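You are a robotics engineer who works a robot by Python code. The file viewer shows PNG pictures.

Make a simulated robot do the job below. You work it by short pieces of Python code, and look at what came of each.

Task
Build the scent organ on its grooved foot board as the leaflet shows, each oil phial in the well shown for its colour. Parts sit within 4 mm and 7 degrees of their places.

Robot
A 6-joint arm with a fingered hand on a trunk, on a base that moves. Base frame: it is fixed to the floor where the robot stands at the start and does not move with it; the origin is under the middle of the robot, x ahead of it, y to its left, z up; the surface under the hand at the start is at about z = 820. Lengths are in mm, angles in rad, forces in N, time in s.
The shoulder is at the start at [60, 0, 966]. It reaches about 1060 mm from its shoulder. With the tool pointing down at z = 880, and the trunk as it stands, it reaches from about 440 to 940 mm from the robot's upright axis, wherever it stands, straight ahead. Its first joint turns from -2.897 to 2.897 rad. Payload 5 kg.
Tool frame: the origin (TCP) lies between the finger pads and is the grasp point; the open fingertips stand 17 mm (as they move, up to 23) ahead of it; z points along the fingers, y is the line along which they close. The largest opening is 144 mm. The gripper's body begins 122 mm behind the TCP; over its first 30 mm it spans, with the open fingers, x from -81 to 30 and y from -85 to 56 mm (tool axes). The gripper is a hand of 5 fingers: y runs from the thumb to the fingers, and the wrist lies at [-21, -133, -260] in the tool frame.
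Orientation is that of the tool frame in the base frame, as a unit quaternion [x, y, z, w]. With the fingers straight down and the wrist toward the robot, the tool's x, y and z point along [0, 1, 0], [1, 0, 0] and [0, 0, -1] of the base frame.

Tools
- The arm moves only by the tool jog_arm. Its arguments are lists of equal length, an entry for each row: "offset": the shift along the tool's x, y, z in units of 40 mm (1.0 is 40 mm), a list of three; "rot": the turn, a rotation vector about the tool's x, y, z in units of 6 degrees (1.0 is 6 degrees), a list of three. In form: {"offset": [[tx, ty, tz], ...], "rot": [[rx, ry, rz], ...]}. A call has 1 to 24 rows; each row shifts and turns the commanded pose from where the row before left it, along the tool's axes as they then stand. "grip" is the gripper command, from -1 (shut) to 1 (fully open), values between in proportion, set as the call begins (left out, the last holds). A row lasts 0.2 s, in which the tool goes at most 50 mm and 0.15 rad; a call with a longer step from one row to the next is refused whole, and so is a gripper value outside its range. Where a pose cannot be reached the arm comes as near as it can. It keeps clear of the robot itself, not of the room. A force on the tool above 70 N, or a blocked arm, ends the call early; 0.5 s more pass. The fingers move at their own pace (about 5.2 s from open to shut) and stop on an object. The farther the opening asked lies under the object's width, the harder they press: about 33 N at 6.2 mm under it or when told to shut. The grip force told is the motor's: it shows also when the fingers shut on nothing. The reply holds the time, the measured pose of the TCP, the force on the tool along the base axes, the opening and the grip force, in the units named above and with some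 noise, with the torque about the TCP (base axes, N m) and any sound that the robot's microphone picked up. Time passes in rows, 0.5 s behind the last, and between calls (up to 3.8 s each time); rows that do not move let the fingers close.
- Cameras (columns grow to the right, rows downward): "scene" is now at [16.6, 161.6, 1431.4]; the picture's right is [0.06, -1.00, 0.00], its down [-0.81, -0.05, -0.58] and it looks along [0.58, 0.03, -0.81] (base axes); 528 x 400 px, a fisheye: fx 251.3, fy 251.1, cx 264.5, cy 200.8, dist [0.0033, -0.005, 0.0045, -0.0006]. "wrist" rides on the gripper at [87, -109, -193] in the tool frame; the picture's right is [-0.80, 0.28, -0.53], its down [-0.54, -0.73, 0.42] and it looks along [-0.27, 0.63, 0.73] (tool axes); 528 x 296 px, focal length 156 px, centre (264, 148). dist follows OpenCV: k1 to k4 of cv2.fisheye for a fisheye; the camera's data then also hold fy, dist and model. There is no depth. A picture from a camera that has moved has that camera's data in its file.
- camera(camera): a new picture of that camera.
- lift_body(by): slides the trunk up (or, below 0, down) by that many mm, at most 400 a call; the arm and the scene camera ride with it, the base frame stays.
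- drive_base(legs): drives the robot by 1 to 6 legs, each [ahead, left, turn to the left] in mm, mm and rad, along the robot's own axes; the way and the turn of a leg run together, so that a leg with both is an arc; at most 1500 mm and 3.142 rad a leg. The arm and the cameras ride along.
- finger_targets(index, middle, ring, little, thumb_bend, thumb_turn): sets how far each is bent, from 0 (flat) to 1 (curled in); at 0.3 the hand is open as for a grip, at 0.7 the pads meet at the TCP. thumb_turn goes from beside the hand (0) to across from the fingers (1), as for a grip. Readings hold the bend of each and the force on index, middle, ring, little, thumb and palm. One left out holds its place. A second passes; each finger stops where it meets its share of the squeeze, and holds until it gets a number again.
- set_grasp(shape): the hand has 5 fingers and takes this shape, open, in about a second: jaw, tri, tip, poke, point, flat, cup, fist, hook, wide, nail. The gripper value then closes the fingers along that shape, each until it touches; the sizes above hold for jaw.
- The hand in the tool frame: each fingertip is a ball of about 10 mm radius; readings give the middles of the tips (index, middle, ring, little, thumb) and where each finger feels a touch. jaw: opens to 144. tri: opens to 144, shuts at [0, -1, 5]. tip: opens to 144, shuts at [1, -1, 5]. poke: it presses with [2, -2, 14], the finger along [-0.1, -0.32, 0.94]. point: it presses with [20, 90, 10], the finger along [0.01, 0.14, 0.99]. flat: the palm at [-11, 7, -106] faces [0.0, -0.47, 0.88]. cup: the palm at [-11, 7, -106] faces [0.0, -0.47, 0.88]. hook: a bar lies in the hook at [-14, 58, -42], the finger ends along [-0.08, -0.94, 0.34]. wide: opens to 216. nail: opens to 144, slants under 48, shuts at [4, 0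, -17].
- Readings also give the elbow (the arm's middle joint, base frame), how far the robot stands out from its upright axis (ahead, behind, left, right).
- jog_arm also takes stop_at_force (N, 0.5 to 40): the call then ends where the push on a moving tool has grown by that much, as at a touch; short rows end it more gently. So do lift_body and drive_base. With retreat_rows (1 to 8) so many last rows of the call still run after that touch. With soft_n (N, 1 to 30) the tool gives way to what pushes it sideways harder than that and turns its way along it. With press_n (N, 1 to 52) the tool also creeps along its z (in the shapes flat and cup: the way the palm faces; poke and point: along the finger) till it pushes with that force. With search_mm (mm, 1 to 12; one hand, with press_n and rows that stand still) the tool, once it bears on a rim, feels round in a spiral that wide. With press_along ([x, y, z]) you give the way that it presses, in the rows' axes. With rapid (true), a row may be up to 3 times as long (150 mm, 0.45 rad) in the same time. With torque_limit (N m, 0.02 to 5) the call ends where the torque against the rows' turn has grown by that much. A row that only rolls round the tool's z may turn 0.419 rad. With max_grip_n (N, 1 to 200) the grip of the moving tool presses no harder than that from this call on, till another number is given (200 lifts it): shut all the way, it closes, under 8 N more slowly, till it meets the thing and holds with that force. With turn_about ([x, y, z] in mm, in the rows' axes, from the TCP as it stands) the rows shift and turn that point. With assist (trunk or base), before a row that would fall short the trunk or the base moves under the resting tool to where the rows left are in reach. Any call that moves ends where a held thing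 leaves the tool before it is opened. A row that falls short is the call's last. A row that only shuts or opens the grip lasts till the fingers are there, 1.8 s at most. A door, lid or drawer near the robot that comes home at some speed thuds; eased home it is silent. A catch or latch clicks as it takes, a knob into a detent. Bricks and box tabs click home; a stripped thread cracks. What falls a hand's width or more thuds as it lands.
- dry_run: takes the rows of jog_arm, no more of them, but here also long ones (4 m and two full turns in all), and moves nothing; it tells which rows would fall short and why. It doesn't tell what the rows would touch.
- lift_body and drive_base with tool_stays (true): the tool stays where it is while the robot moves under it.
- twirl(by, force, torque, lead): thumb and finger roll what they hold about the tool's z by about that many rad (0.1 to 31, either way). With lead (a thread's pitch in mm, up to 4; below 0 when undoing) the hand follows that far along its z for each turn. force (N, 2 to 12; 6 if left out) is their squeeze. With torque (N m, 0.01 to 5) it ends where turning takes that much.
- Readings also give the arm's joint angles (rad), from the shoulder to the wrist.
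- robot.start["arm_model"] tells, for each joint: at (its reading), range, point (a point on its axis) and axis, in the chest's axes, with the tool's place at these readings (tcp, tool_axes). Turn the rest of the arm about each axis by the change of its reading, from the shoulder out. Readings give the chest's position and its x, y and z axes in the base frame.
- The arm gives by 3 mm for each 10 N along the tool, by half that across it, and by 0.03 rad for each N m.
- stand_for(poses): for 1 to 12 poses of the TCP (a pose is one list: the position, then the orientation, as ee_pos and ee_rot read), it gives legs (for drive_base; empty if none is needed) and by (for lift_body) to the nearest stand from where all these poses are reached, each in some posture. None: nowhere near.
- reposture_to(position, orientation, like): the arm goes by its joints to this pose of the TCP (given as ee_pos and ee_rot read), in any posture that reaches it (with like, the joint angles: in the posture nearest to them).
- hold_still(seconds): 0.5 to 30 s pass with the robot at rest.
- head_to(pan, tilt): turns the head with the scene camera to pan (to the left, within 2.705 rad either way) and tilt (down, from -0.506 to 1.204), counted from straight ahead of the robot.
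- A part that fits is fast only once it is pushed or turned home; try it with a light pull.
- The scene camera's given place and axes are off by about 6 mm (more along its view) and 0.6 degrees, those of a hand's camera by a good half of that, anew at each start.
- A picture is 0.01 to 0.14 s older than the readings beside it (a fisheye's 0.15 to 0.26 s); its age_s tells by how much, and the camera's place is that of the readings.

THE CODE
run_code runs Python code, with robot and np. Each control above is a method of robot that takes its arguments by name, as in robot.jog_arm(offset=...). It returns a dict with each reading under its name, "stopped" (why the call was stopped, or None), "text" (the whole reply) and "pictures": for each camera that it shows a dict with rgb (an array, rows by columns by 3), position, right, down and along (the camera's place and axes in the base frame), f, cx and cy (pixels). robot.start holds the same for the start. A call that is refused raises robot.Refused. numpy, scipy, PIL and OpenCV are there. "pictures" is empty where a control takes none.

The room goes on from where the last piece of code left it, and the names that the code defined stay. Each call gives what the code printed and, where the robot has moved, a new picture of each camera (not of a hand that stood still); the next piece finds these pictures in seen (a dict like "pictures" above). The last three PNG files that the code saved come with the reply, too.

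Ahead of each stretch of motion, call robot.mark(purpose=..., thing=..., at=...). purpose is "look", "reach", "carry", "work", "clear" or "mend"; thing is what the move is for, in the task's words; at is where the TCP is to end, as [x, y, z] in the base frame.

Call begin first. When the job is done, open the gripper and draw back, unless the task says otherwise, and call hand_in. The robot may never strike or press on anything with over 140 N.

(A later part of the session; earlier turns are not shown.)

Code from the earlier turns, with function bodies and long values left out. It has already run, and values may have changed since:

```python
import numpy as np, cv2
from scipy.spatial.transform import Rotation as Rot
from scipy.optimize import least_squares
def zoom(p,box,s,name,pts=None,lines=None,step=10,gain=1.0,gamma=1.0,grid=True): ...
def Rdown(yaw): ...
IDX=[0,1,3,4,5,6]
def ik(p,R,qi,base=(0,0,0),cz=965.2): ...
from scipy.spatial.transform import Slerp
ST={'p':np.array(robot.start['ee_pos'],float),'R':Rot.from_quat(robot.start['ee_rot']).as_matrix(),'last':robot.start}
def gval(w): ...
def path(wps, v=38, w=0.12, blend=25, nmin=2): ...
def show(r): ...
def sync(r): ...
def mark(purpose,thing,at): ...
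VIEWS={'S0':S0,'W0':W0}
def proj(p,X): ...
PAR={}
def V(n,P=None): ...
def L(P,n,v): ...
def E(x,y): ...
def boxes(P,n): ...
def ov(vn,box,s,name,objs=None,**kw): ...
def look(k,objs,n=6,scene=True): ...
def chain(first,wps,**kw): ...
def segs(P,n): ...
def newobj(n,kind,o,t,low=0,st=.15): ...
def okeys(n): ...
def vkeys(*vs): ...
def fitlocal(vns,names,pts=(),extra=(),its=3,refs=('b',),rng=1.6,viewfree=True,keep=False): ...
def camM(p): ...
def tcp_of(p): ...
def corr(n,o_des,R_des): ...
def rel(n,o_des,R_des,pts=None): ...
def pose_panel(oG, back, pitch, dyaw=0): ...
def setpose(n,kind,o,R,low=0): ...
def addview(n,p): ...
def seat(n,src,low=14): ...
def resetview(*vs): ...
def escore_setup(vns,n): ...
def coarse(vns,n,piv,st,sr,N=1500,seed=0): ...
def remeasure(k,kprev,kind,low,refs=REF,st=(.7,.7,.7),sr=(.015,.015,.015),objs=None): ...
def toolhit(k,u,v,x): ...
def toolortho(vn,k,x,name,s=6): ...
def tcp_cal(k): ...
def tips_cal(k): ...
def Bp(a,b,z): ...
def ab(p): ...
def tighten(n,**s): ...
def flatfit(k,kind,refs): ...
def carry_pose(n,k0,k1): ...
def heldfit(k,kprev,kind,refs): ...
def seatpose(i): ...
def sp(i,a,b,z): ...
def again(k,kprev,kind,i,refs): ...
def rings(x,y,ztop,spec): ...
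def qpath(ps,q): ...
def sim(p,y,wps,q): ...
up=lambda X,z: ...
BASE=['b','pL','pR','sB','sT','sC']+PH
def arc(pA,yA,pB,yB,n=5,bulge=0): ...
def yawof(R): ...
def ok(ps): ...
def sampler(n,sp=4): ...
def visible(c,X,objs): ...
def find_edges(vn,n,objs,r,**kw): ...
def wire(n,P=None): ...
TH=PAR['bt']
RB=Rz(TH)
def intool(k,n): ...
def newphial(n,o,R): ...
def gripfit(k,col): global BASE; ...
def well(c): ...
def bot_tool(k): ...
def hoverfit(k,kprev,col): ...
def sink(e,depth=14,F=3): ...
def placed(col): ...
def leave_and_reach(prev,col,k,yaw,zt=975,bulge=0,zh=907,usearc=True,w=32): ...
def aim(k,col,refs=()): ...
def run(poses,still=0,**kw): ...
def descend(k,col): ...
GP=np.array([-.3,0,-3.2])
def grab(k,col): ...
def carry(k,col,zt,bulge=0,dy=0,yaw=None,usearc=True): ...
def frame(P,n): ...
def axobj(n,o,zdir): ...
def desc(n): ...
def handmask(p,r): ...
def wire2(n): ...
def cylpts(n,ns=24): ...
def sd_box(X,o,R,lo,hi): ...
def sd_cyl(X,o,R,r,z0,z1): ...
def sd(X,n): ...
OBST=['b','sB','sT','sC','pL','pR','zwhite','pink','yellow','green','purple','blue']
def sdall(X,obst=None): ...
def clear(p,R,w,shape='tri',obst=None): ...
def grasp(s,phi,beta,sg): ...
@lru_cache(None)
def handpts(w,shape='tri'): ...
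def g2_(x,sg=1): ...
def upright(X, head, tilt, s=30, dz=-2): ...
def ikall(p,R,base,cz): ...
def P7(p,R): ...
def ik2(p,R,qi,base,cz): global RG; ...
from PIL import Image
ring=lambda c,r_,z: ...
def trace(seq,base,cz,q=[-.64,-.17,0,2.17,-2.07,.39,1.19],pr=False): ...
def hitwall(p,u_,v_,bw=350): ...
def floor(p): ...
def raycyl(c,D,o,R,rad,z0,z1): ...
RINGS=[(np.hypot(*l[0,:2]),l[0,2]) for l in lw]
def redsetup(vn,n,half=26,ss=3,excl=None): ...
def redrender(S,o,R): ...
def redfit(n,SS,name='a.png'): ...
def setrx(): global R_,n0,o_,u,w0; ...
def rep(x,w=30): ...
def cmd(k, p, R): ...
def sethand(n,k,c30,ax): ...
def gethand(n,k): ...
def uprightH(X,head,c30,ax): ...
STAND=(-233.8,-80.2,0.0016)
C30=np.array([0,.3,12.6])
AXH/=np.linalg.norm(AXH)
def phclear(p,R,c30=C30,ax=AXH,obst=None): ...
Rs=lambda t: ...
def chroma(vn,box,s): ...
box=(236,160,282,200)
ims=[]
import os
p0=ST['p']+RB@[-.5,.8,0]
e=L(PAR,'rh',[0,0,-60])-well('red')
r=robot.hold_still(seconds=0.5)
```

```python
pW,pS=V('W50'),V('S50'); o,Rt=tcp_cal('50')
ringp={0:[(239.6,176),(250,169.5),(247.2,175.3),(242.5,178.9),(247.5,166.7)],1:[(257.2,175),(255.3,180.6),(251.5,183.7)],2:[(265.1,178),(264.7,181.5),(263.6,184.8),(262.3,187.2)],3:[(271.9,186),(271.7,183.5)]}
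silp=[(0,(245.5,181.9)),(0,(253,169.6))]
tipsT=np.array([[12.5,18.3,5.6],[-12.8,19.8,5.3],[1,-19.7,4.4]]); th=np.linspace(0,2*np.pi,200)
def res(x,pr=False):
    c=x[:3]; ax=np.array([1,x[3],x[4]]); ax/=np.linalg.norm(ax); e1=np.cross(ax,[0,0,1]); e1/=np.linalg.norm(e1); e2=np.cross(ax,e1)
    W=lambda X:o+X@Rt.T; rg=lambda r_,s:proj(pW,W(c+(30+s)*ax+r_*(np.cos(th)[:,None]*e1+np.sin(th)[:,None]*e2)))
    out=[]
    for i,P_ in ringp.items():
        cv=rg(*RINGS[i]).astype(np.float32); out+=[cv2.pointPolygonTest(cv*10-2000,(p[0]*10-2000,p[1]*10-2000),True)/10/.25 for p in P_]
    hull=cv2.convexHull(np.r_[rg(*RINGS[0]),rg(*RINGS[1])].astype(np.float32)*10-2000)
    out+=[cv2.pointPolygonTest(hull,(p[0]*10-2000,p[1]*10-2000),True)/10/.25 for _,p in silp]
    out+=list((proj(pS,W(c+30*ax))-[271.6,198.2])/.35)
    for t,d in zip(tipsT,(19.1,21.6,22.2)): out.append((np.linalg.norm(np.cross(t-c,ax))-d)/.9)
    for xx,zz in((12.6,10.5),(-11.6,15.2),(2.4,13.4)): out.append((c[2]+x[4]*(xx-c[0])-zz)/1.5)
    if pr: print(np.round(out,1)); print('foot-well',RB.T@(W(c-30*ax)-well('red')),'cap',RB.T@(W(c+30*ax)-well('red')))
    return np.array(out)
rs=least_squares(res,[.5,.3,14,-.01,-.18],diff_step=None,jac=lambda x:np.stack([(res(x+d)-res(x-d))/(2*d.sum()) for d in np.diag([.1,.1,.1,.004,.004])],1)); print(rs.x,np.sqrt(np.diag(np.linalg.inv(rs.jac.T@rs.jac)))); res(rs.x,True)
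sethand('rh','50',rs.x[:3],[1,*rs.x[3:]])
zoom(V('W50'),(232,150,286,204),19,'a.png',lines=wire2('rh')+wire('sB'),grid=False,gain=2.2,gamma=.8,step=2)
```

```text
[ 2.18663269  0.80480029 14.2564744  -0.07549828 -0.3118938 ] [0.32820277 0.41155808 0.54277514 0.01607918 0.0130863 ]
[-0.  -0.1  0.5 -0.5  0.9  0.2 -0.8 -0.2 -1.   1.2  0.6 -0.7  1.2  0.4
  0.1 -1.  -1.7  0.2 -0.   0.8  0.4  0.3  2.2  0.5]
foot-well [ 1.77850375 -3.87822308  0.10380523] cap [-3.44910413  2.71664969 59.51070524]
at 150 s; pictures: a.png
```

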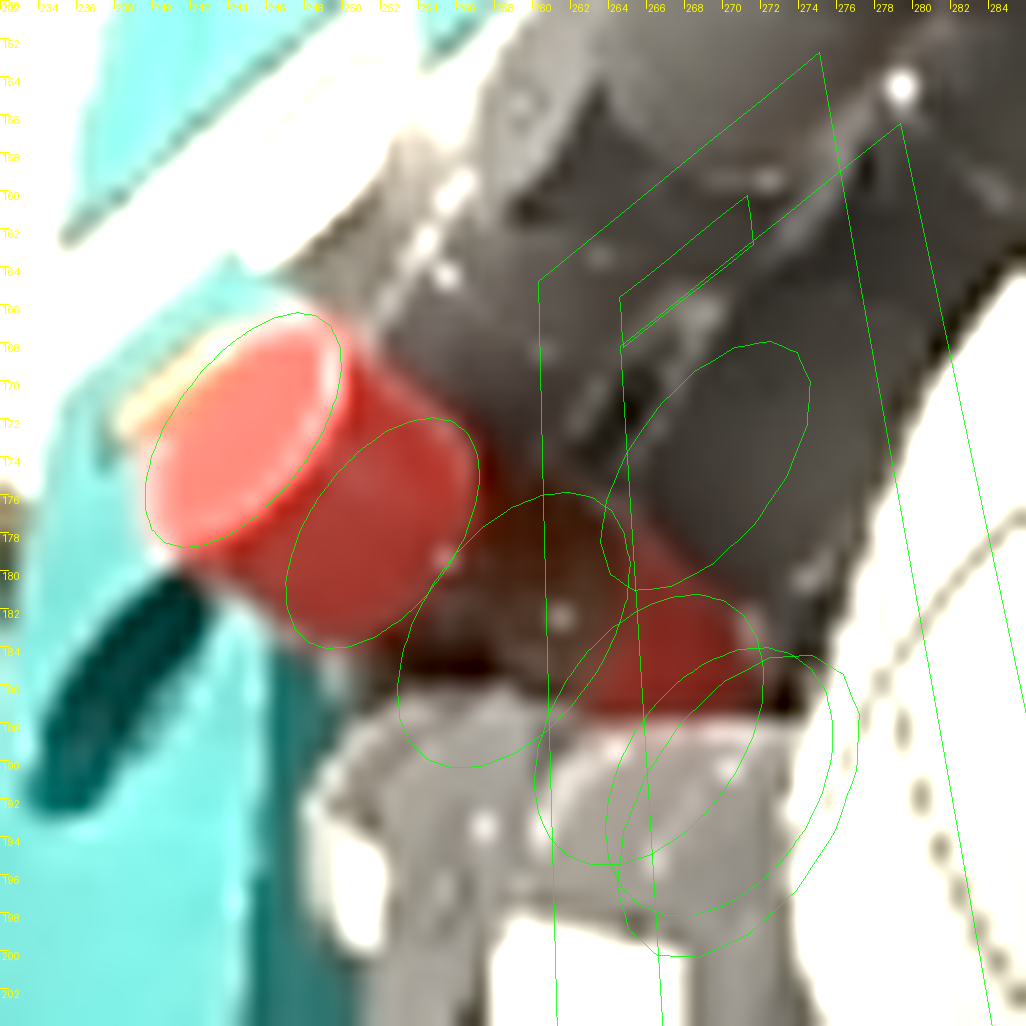

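```python
ft=L(PAR,'rh',[0,0,-60]); axw=frame(PAR,'rh')[1][:,2]; rv=np.cross(axw,[0,0,1.])*.8; sh_=RB@[-1.8,3.4,0]
p0,R0=ST['p'].copy(),ST['R'].copy(); arm=tcp_cal('50')[0]-ft
def pz(t,dz): 
    dR=Rot.from_rotvec(rv*t).as_matrix(); return p0-arm+dR@arm+sh_*t+[0,0,dz],dR@R0
ps1=[pz(.2,1.5),pz(.6,2.2),pz(1,1.5)]; ps2=[pz(1,h) for h in(-.5,-3,-5.5,-7.5,-9.5)]
q=ST['last']['joint angles']; d0=tcp_cal('50')[0]-p0
for p_,R__ in ps1+ps2:
    q,e=ik(p_,R__,q,STAND,866.4); print(ab(p_),{k:round(v,1) for k,v in clear(p_+d0,R__,20)[2].items() if v<20},q[IDX].round(2),round(e,1))
assert ok(ps1+ps2)
r=run(ps1+ps2,stop_at_force=3); print(r['fingertips'])
XH=rs.x.copy()
look('51',BASE+['rh'],n=12); sethand('rh','51',XH[:3],[1,*XH[3:]])
fitlocal(['W51'],[],refs=BASE,its=3,rng=2.5); fitlocal(['S51'],[],refs=['sT','sC','sB'],its=3,rng=1.5); sethand('rh','51',XH[:3],[1,*XH[3:]])
e=L(PAR,'rh',[0,0,-60])-well('red'); print('to well',RB.T@e,'axis',RB.T@frame(PAR,'rh')[1][:,2])
zoom(V('W51'),(222,140,296,214),14,'a.png',lines=wire2('rh')+wire('sB'),grid=False,gain=1.8,gamma=.8)
ov('S51',(245,180,305,228),18,'c.png',objs=['rh','zwhite','sB'],gain=1.3)
```

```text
[-60.9   8.1 910.3] {'sB': 9.0, 'sT': 19.6, 'zwhite': 12.7} [-1.13  0.68  1.42 -2.08  2.4   2.76] 0.0
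[-60.8   8.4 911.7] {'sB': 9.9, 'sT': 19.7, 'zwhite': 12.4} [-1.12  0.66  1.42 -2.03  2.37  2.76] 0.0
[-60.6   8.7 911.7] {'sB': 9.4, 'sT': 19.6, 'zwhite': 12.2} [-1.12  0.65  1.41 -1.98  2.34  2.76] 0.0
[-60.6   8.7 909.7] {'sB': 7.4, 'sT': 19.3, 'zwhite': 12.2} [-1.12  0.65  1.41 -1.98  2.34  2.76] 0.0
[-60.6   8.7 907.2] {'sB': 4.9, 'sT': 19.2, 'zwhite': 12.0} [-1.12  0.65  1.41 -1.97  2.33  2.77] 0.0
[-60.6   8.7 904.7] {'sB': 2.4, 'sT': 19.2, 'zwhite': 11.1} [-1.12  0.65  1.41 -1.97  2.33  2.78] 0.0
[-60.6   8.7 902.7] {'sB': 0.4, 'sT': 19.2, 'zwhite': 10.5} [-1.12  0.66  1.41 -1.97  2.33  2.78] 0.0
[-60.6   8.7 900.7] {'sB': -1.6, 'sT': 19.2, 'zwhite': 10.1} [-1.12  0.66  1.42 -1.96  2.32  2.79] 0.0
t 152.8 stop stopped in row 8: the force on the tool changed by as much as was asked; the commanded pose now lies on the row's line, as far along as the tool got pos [311.7, 287.1, 902.1] yaw -1.8338 z [ 0.9334 -0.2349 -0.2714] F [-0.9, 0.2, 0.9] T [-0.03, 0.02, -0.01] w 19.6 gf 7.4 ff [4.0, 2.9, 0.1, 0.0, 5.4, 0.0]
    {'touch': [[10.4, 11.5, 6.7], [-13.7, 15.6, 9.0], None, None, [1.9, -12.4, 6.9]], "joints allow a turn about the tool's z of": [0.175, -3.491], 'stopped in row 8': "the force on the tool changed by as much as was asked; the commanded pose now lies on the row's line, as far along as the tool got"}
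[[12.1, 17.9, 5.2], [-13.4, 19.7, 5.1], [-36.1, -5.4, -92.9], [-53.1, -7.8, -100.1], [-0.5, -19.2, 4.1]]
rms 0.79 460 
rms 0.61 260 
to well [-1.14944455 -1.12531823 -7.99535964] axis [-0.02477208  0.02030445  0.9994869 ]
at 153 s; pictures: scene, wrist, a.png, c.png
```

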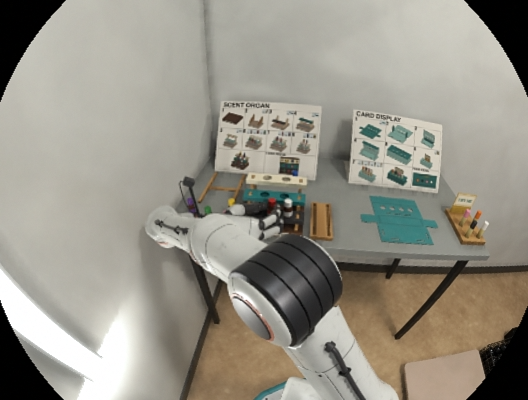

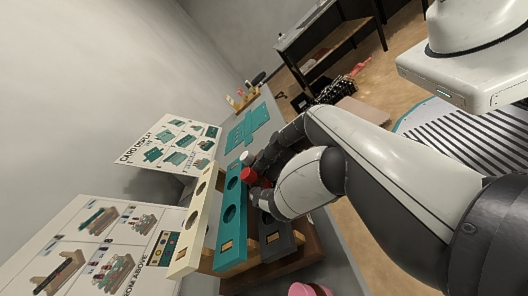

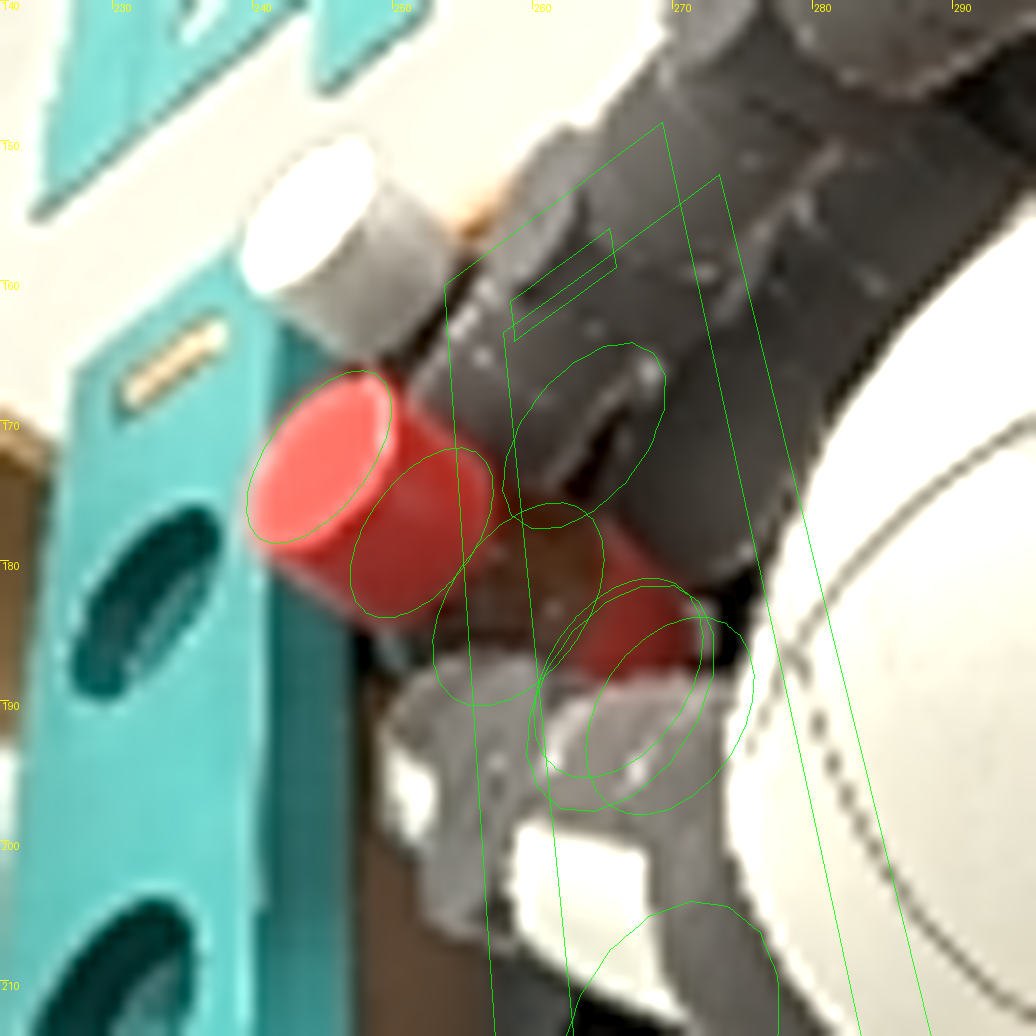

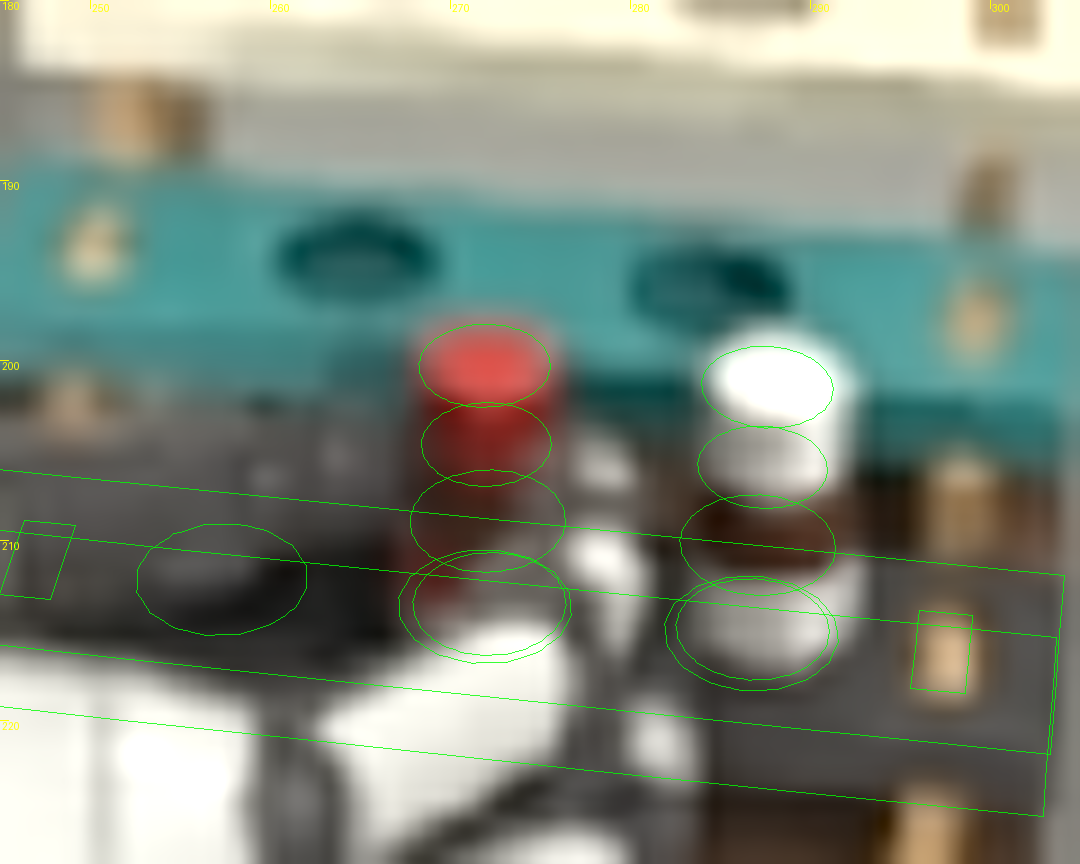

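```python
p0,R0=ST['p'].copy(),ST['R'].copy(); d0=tcp_cal('51')[0]-p0; back_=-R0[:,2]
ps=[(p0+back_*h+[0,0,hz],R0) for h,hz in((3,.5),(10,1),(21,2),(32,4),(39,7))]
for p_,R__ in [(p0,R0)]+ps: print({k:round(v,1) for k,v in clear(p_+d0,R__,31)[2].items() if v<60})
assert ok(ps)
mark('clear','red oil phial',ps[-1][0]+[0,0,100]); r=run([],still=1,grip=gval(30)); print(r['fingertips']); placed('red'); OBST.append('zred')
r=run(ps,still=1)
look('52',BASE,n=10); fitlocal(['W52'],[],refs=BASE[:-2],its=3,rng=2.5)
fitlocal(['W52'],['zred','zwhite'],refs=(),viewfree=False,rng=2); desc('zred'); desc('zwhite')
zoom(V('W52'),(205,145,295,220),12,'a.png',lines=wire('zred')+wire('zwhite')+wire('sB'),grid=False,gain=1.5,gamma=.8)
```

```text
{'b': 34.7, 'sB': -0.5, 'sT': 18.2, 'pL': 24.3, 'pR': 44.4, 'zwhite': 7.5, 'pink': 50.7, 'table': 37.5}
{'b': 36.1, 'sB': 1.5, 'sT': 20.8, 'pL': 25.1, 'pR': 47.0, 'zwhite': 10.3, 'pink': 51.9, 'table': 40.1}
{'b': 38.5, 'sB': 6.7, 'sT': 26.9, 'pL': 26.8, 'pR': 52.7, 'zwhite': 16.9, 'pink': 53.8, 'table': 45.4, 'wall': 59.5}
{'b': 42.8, 'sB': 16.3, 'sT': 36.6, 'pL': 31.8, 'zwhite': 27.7, 'pink': 56.1, 'table': 54.1, 'wall': 55.0}
{'b': 49.6, 'sB': 27.0, 'sT': 46.7, 'pL': 38.8, 'zwhite': 38.4, 'pink': 59.1, 'wall': 50.6}
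{'b': 56.1, 'sB': 33.9, 'sT': 53.6, 'pL': 44.9, 'zwhite': 45.0, 'wall': 47.7}
t 154.0 stop None pos [311.8, 287.1, 902.1] yaw -1.8366 z [ 0.9334 -0.2378 -0.2688] F [-0.2, 0.2, 1.0] T [-0.01, 0.0, 0.03] w 29.2 gf 0.0 ff [0.0, 0.9, 0.1, 0.0, 0.1, 0.1]
    {'mean force': [-0.01, 0.39, 0.83], 'touch': [None, [-21.5, 26.8, 8.6], None, None, None], "joints allow a turn about the tool's z of": [0.175, -3.491]}
[[12.7, 23.1, 6.7], [-13.3, 25.8, 5.2], [-36.1, -5.4, -92.9], [-53.1, -7.8, -100.1], [0.4, -25.3, 3.6]]
t 155.7 stop None pos [274.8, 295.9, 921.0] yaw -1.8334 z [ 0.9341 -0.2355 -0.2684] F [-0.3, -0.5, -0.5] T [0.0, -0.01, 0.02] w 30.6 gf 0.0 ff [0.0, 0.1, 0.0, 0.0, 0.1, 0.0]
    {"joints allow a turn about the tool's z of": [0.175, -3.491]}
rms 0.75 468 
rms 0.61 113 zredx 322±0.7; zredy 283.4±0.6; zredz 927.3±0.5; zredt 2.699e-07±0.001; zredra -0.0217±0.01; zredrb 0.002442±0.01; zwhitex 329.9±2; zwhitey 241.2±2; zwhitez 927.8±2; zwhitet 0.0009172±0.2; zwhitera -0.01167±0.02; zwhiterb -0.02066±0.02
zred cap [-5.050e+01 -4.000e-01  9.273e+02] bottom [-50.9  -1.6 867.3] heading -107.3 elev -88.7
zwhite cap [-50.7 -43.3 927.8] bottom [-49.6 -44.3 867.8] heading -40.3 elev -88.6
at 156 s; pictures: scene, wrist, a.png
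```

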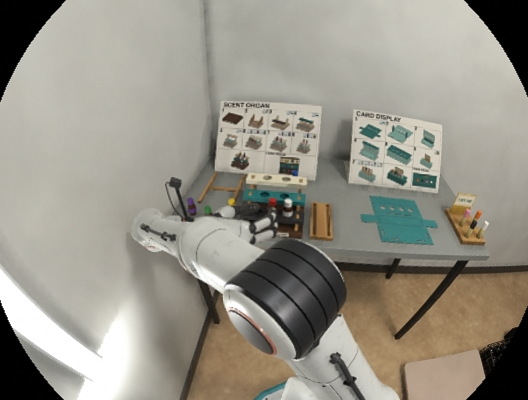

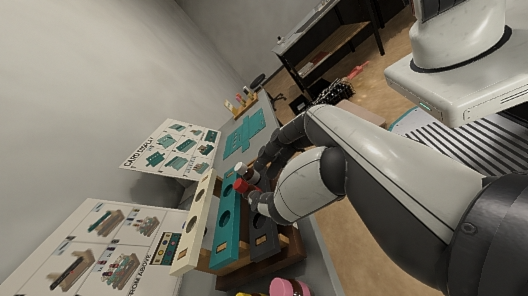

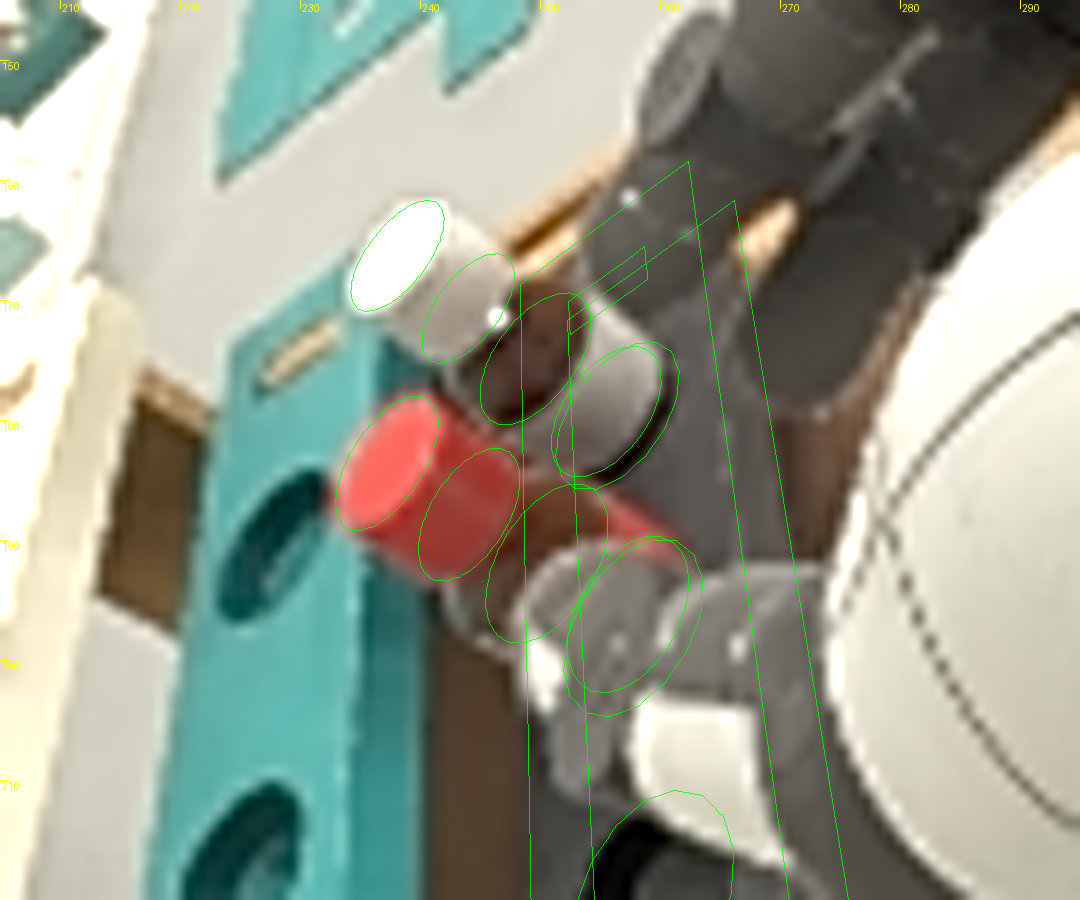

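```python
r=robot.lift_body(by=110); show(r); ST['last']=r; sync(r); CZ=r['chest position'][2]; print(r['chest position'],r['joint angles'])
def chk(ps,w=32,held=False,pr=True):
    q=ST['last']['joint angles']; out=[]
    for p_,R__ in ps:
        q,e=ik(p_,R__,q,STAND,CZ); c=clear(p_,R__,w); ph=phclear(p_,R__,np.array([0,0,27.]),np.array([0,0,-1.])) if held else ''
        if pr: print(ab(p_).round(),round(c[0]),c[1],'wall',round(c[2]['wall']),ph,q[IDX].round(2),round(e,1))
Rg=Rdown(TH); g=frame(PAR,'green')[0]-Rg@GP
sl=Slerp([0,1],Rot.from_matrix([ST['R'],Rg])); Rs=lambda t:sl(t).as_matrix()
ps=path([(Bp(-88,70,1015),Rs(.45)),(Bp(-62,185,955),Rs(.93)),(up(g,909),Rg)],v=36,w=.135,blend=30); chk(ps); print(len(ps),ok(ps))
```

```text
t 157.6 stop None pos [272.8, 296.2, 1029.4] yaw -1.8334 z [ 0.9341 -0.2355 -0.2684] F [0.2, 0.3, 0.6] T [-0.01, 0.0, 0.0] w 30.6 gf 0.1 ff [0.1, 0.0, 0.1, 0.0, 0.0, 0.0]
[-232.7, -79.2, 975.4] [-1.183, 0.604, 0.0, 1.45, -2.007, 2.423, 2.728]
[ -96.   24. 1029.] 52 wall wall 52  [-1.19  0.59  1.48 -1.99  2.38  2.72] 0.0
[ -95.   29. 1027.] 60 wall wall 60  [-1.2   0.55  1.53 -1.97  2.3   2.7 ] 0.0
[ -94.   35. 1025.] 71 wall wall 71  [-1.21  0.51  1.6  -1.94  2.2   2.67] 0.0
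[ -93.   42. 1023.] 83 wall wall 83  [-1.22  0.46  1.66 -1.91  2.09  2.63] 0.0
[ -92.   48. 1022.] 85 zred wall 96  [-1.22  0.41  1.72 -1.88  1.99  2.58] 0.0
[ -91.   54. 1020.] 84 zred wall 110  [-1.22  0.36  1.77 -1.85  1.88  2.52] 0.0
[ -90.   61. 1018.] 84 zred wall 123  [-1.21  0.31  1.81 -1.82  1.78  2.45] 0.0
[ -88.   67. 1016.] 84 zred wall 122  [-1.2   0.27  1.84 -1.78  1.67  2.37] 0.0
[ -86.   78. 1011.] 84 zred wall 118  [-1.19  0.24  1.85 -1.73  1.56  2.28] 0.0
[ -83.   91. 1004.] 85 zred wall 109  [-1.17  0.23  1.84 -1.67  1.45  2.19] 0.0
[-80. 106. 996.] 89 zred wall 101  [-1.15  0.23  1.82 -1.61  1.35  2.07] 0.0
[-77. 120. 989.] 81 sT wall 91  [-1.13  0.23  1.79 -1.53  1.26  1.94] 0.0
[-74. 134. 982.] 74 sT wall 82  [-1.11  0.25  1.75 -1.44  1.17  1.79] 0.0
[-70. 148. 974.] 70 sT wall 72  [-1.08  0.28  1.69 -1.33  1.11  1.62] 0.0
[-67. 162. 967.] 62 wall wall 62  [-1.06  0.32  1.62 -1.21  1.06  1.43] 0.0
[-64. 176. 960.] 51 wall wall 51  [-1.04  0.37  1.53 -1.09  1.04  1.21] 0.0
[-61. 188. 942.] 40 wall wall 40  [-1.02  0.43  1.45 -0.98  1.03  1.02] 0.0
[-60. 195. 920.] 30 green wall 34  [-1.01  0.48  1.42 -0.92  1.02  0.92] 0.0
[-59. 199. 909.] 21 green wall 31  [-1.01  0.51  1.4  -0.89  1.01  0.87] 0.0
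19 True
at 158 s; pictures: scene, wrist
```

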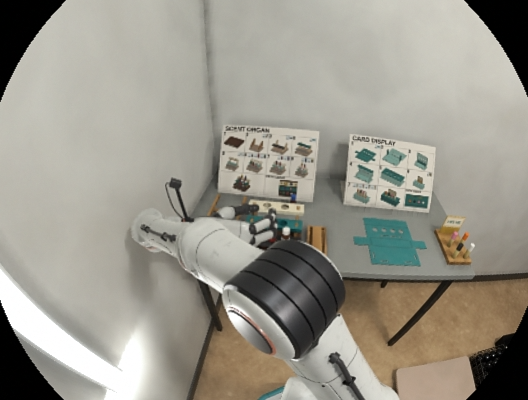

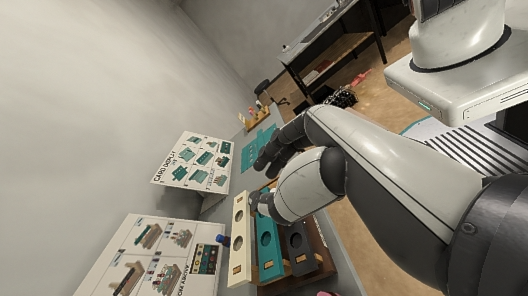

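```python
mark('reach','green oil phial',g); r=run(ps,still=1); print(r['fingertips'])
look('53',BASE); aim('53','green',refs=['b','sB','sT','sC','pink','yellow','purple']); print([round(PAR[k],4) for k in vkeys('W53')], ab(frame(PAR,'green')[0]))
```

```text
t 161.7 stop None pos [275.1, 477.2, 909.3] yaw 0.1898 z [-0.0041 -0.0018 -1.    ] F [1.3, -1.1, -0.8] T [0.03, 0.05, 0.01] w 30.6 gf 0.2 ff [0.0, 0.0, 0.0, 0.0, 0.0, 0.0]
    {"joints allow a turn about the tool's z of": [1.047, -2.094]}
[[12.4, 24.7, 6.5], [-12.7, 24.5, 5.1], [-34.8, -10.3, -77.5], [-52.3, -12.2, -87.8], [0.5, -27.4, 4.1]]
rms 0.93 143 
rms 0.67 53 greenx 275.7±0.2; greeny 478.3±0.2
[ 2.14753785 -1.96807376 28.55467643]
[np.float64(1.0), np.float64(-0.3328), np.float64(2.1585), np.float64(0.0035), np.float64(0.0004), np.float64(0.0038)] [-59.3 199.7 879.4]
at 162 s; pictures: scene, wrist, a.png
```

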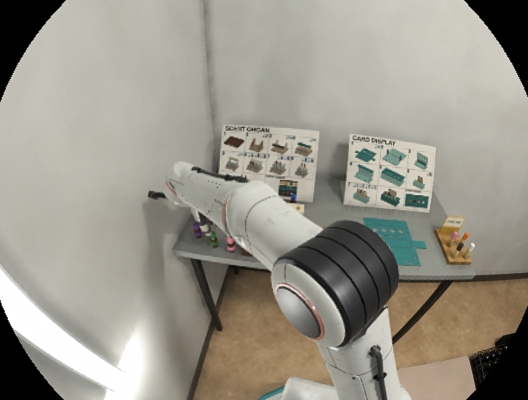

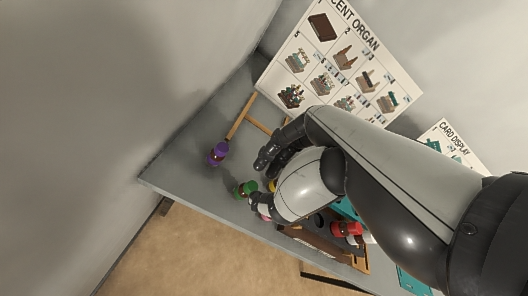

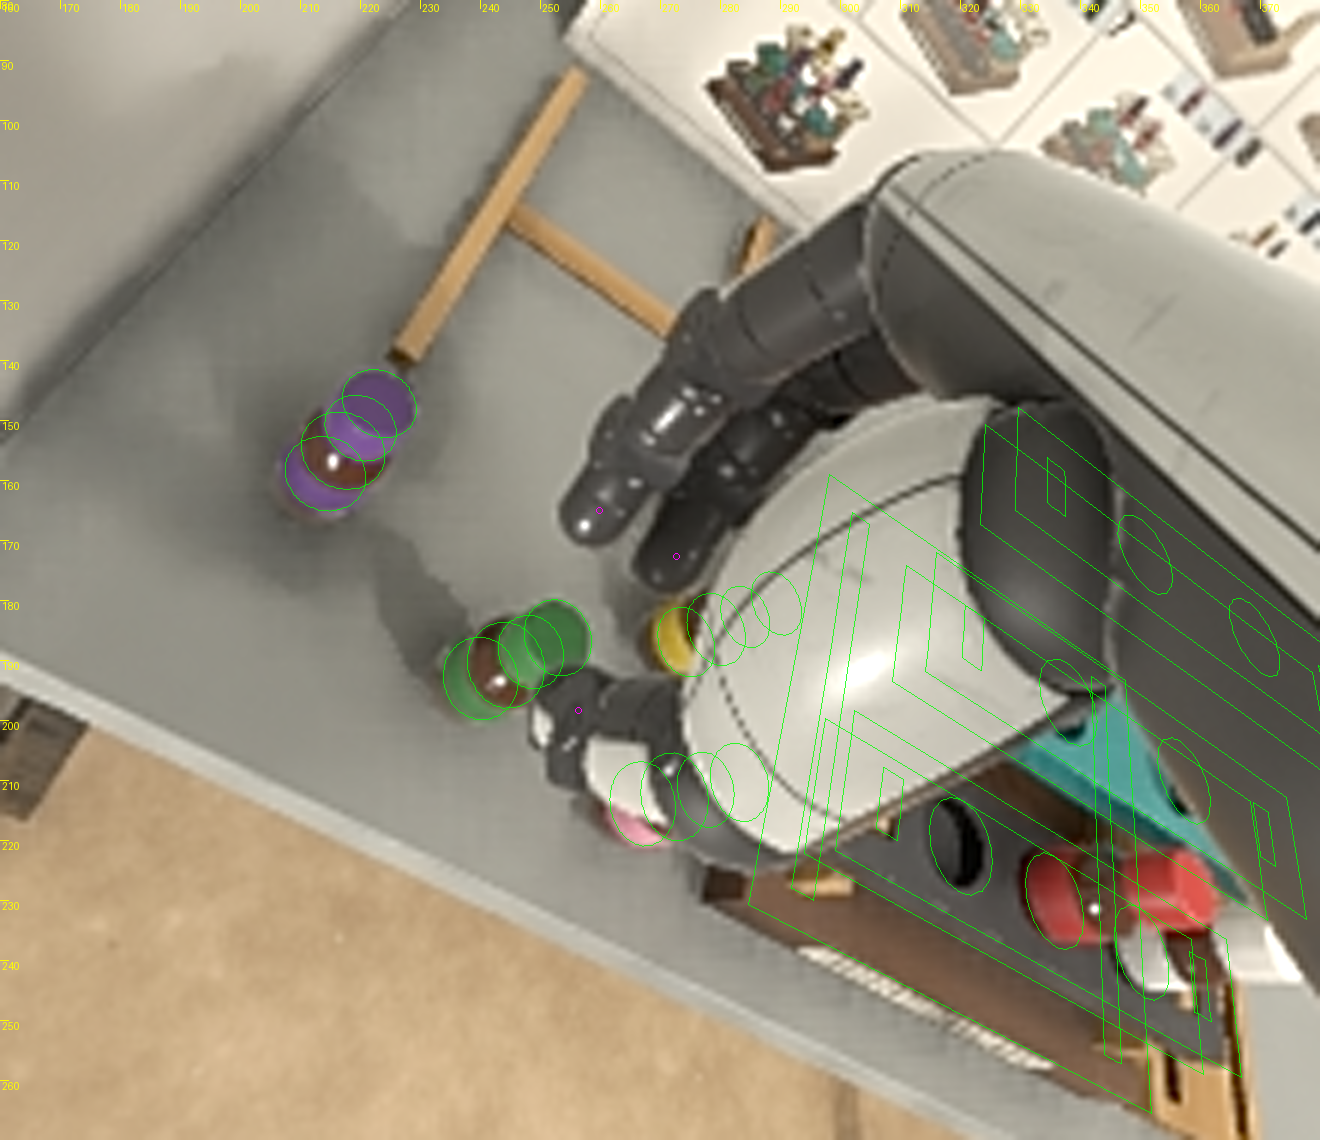

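```python
r=descend('53','green')
assert not r['stopped'] and np.abs(intool('54','green')-GP).max()<2.5
grab('54','green')
```

```text
t 163.5 stop None pos [274.0, 480.5, 878.2] yaw 0.1870 z [-7.2e-03  7.0e-04 -1.0e+00] F [0.3, 0.7, 0.1] T [0.02, 0.05, -0.02] w 30.6 gf 0.1 ff [0.0, 0.0, 0.0, 0.1, 0.1, 0.0]
    {"joints allow a turn about the tool's z of": [1.047, -2.269]}
rms 0.83 214 
[-1.10306537  1.08058134 -0.93239649]
t 165.0 stop None pos [275.1, 478.7, 875.5] yaw 0.1870 z [-7.2e-03  7.0e-04 -1.0e+00] F [-0.1, 0.0, 0.5] T [-0.01, 0.0, 0.01] w 14.0 gf 7.0 ff [3.0, 2.7, 0.1, 0.1, 5.7, 0.0]
    {'mean force': [0.17, -0.17, -0.13], 'touch': [[5.8, 8.7, 4.8], [-6.8, 9.4, 5.6], None, None, [-0.7, -7.6, 3.9]], "joints allow a turn about the tool's z of": [1.047, -0.524]}
[[12.7, 14.5, 4.5], [-11.9, 16.7, 4.9], [-35.2, -9.3, -82.0], [-51.0, -11.1, -91.8], [0.5, -17.0, 3.7]]
rms 0.48 33 h55x 277.5±0.4; h55y 477.7±0.4; h55z 879.4±0.5; h55t -3.386e-08±0.001; h55ra 0.03308±0.01; h55rb 0.02898±0.01
top [-1.3  0.7 -4.7] bottom [ 0.8 -0.5 55.3]
at 165 s; pictures: scene, wrist, a.png, c.png
```

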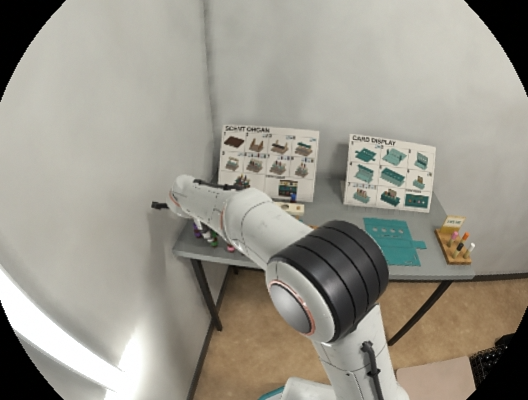

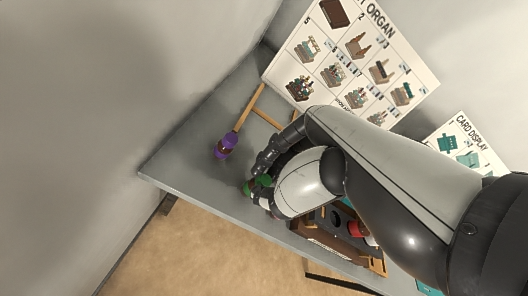

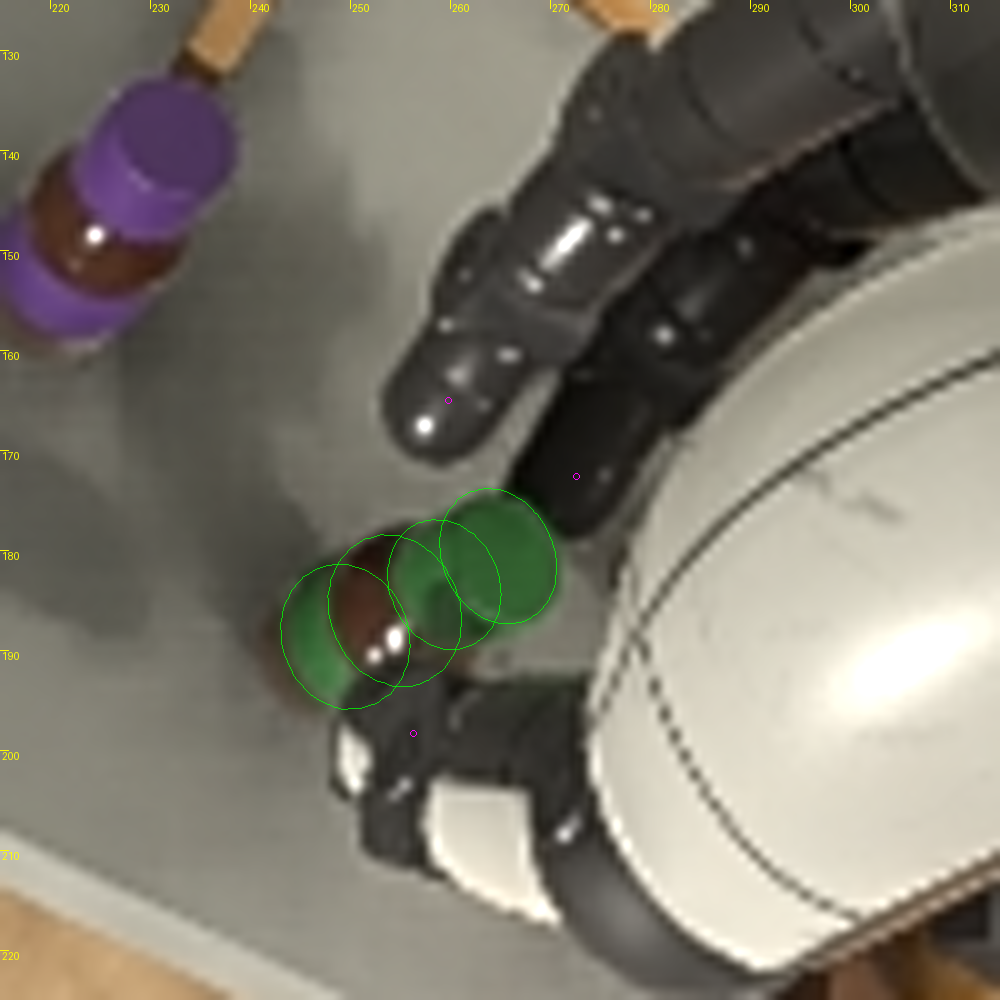

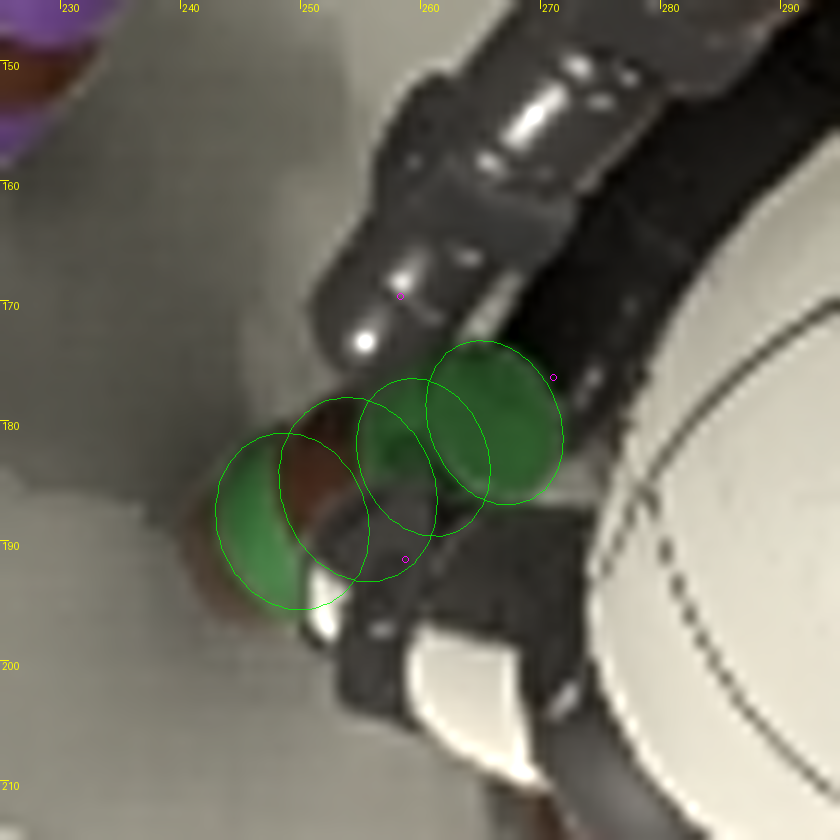

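```python
def carry2(k,col,zt,yaw=None,via=None,go=True,minc=14):
    global OBST
    OBST=[n for n in OBST if n!=col]
    yaw=TH if yaw is None else yaw; Rg=Rdown(yaw); p0=ST['p'].copy(); R0=ST['R'].copy(); hv=well(col)-Rg@[-.5,0,bot_tool(k)[2]]+[0,0,9]
    mid=via(p0,R0,hv,Rg) if via else [(up(p0,zt),R0),(up(hv,zt),Rg)]
    ps=chain([(p0+[0,0,h],R0) for h in (4,14)],mid+[(hv,Rg)],v=34,w=.12,blend=22)
    hc=[clear(p_,R__,14) for p_,R__ in ps]; pc=[phclear(p_,R__,np.array([0,0,27.]),np.array([0,0,-1.])) for p_,R__ in ps]
    for (p_,_),h,c in zip(ps,hc,pc): print(ab(p_).round(),round(h[0]),h[1],c)
    assert len(ps)<=23 and ok(ps+[(hv-[0,0,20],Rg)])
    assert min(c[0] for c in pc[3:-2])>=minc
    if not go: return
    mark('carry',col+' oil phial',hv-[0,0,18]); r=run(ps,still=1); print(r['fingertips']); assert not r['stopped']
    return hoverfit(str(int(k)+1),k,col)
e=carry2('55','green',975)
```

```text
[-60. 200. 879.] 30 wall (-2, 'table')
[-60. 200. 889.] 30 wall (8, 'table')
[-60. 200. 902.] 30 wall (22, 'table')
[-60. 200. 929.] 30 wall (44, 'pink')
[-60. 199. 962.] 31 wall (53, 'pink')
[-58. 178. 975.] 51 wall (47, 'pink')
[-56. 145. 975.] 67 sT (36, 'pink')
[-55. 111. 975.] 56 sC (30, 'sT')
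[-53.  78. 975.] 55 sC (25, 'sT')
[-51.  49. 970.] 39 zred (20, 'sT')
[-51.  45. 952.] 23 zred (15, 'sT')
[-51.  45. 940.] 18 zred (4, 'sB')
t 167.9 stop None pos [314.4, 327.7, 939.5] yaw 0.1898 z [-2.8e-03 -3.0e-04 -1.0e+00] F [0.4, 0.2, -0.2] T [0.01, -0.02, -0.01] w 12.4 gf 9.5 ff [3.7, 4.4, 0.1, 0.0, 8.0, 0.1]
    {'touch': [[7.7, 9.4, 5.5], [-7.1, 10.8, 4.4], None, None, [-0.1, -8.2, 4.5]], "joints allow a turn about the tool's z of": [1.745, -2.443]}
[[13.4, 13.3, 6.1], [-11.9, 16.7, 4.9], [-35.3, -6.3, -93.5], [-53.0, -7.9, -99.9], [0.5, -17.0, 3.7]]
rms 0.76 338 
rms 0.51 35 h56x 316.1±0.5; h56y 327.1±0.4; h56z 942.9±0.5; h56t 0.003097±0.001; h56ra 0.02529±0.01; h56rb 0.02631±0.01
top [-0.6  0.6 -4.7] bottom [ 1.2 -0.7 55.3] | to well [1.2 1.  6.8] axis [ 0.021 -0.03   0.999]
at 168 s; pictures: scene, wrist, a.png, b.png
```

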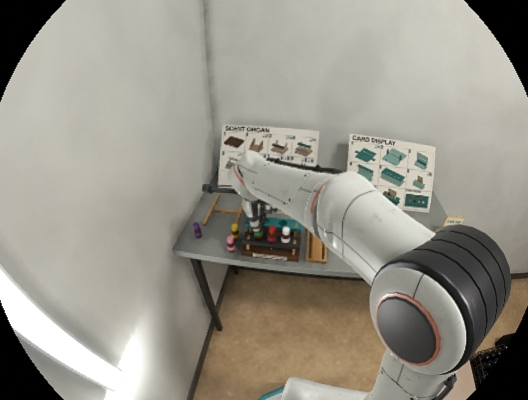

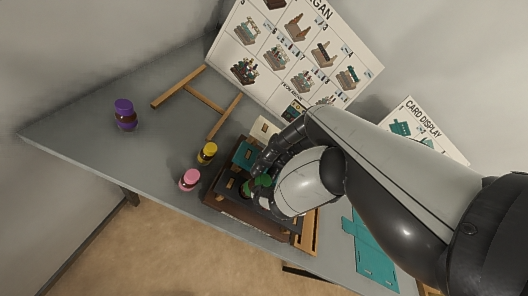

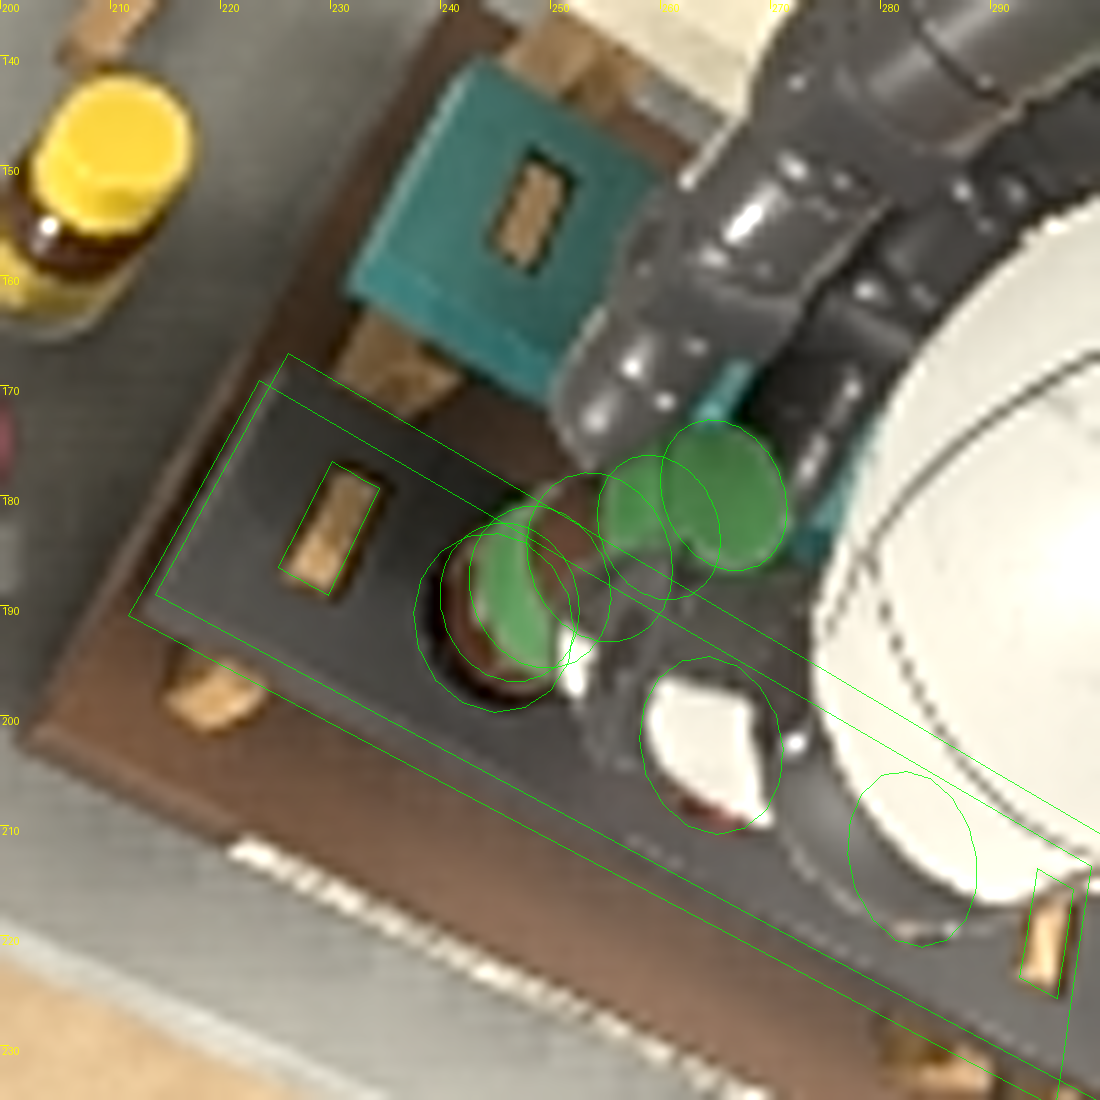

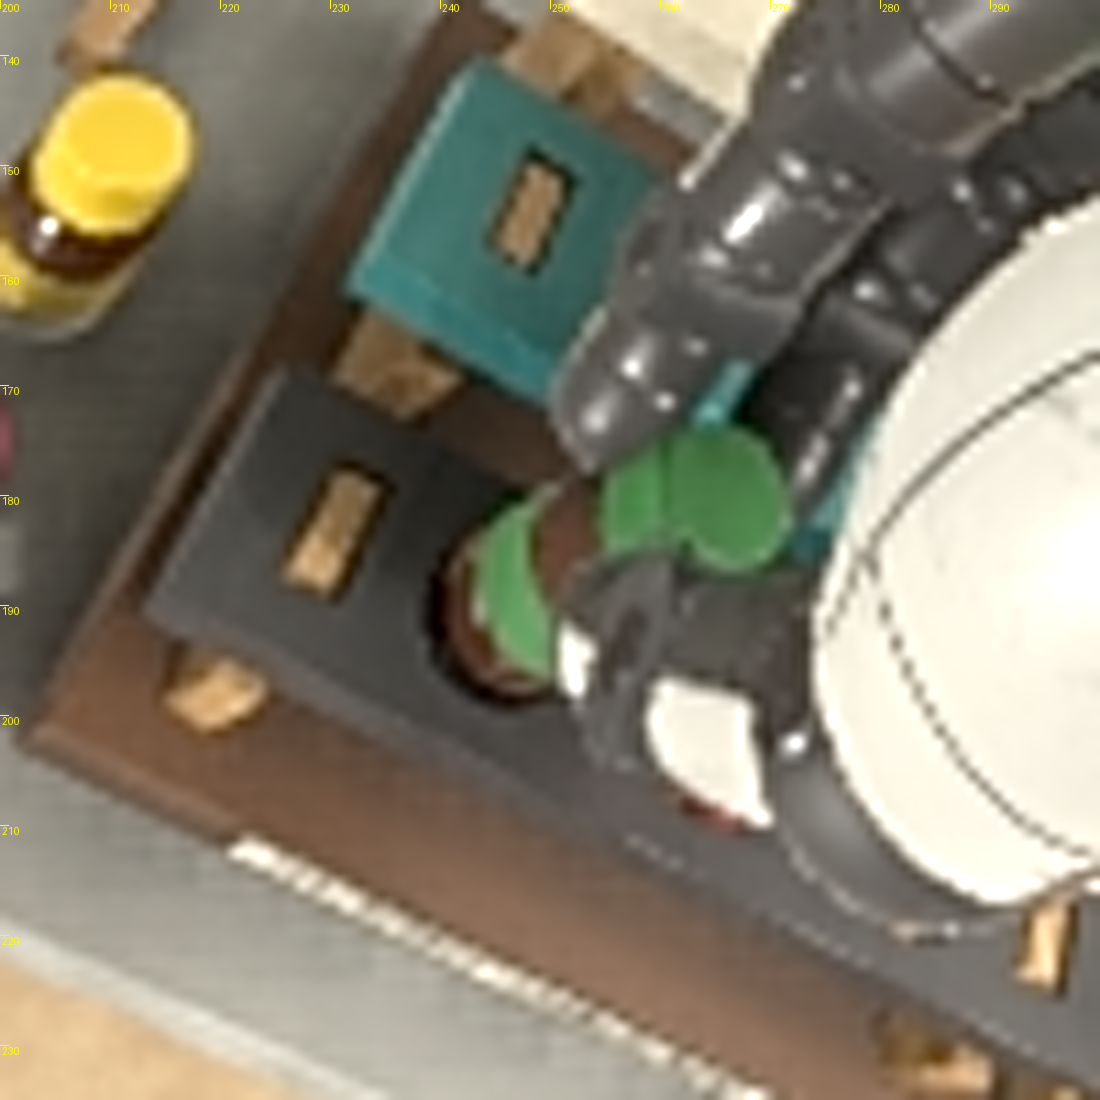

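```python
r=sink(e+RB@[0,.4,0],depth=12); e=hoverfit('57','56','green')
```

```text
t 169.8 stop None pos [313.0, 326.0, 924.5] yaw 0.1898 z [-2.8e-03 -3.0e-04 -1.0e+00] F [0.1, 0.7, 0.2] T [0.06, -0.02, -0.04] w 12.4 gf 9.8 ff [3.9, 4.4, 0.1, 0.0, 7.8, 0.0]
    {'touch': [[6.3, 9.1, 6.2], [-7.0, 10.2, 5.3], None, None, [0.3, -8.6, 3.7]], "joints allow a turn about the tool's z of": [1.745, -0.349]}
rms 0.75 323 
rms 0.59 39 h57x 314.7±0.4; h57y 325.8±0.4; h57z 929.1±0.5; h57t 0.002411±0.001; h57ra 0.02574±0.01; h57rb 0.02419±0.01
top [-0.5  0.6 -4.7] bottom [ 1.3 -0.6 55.2] | to well [-0.2  0.  -7. ] axis [ 0.019 -0.03   0.999]
at 170 s; pictures: scene, wrist, a.png, b.png
```

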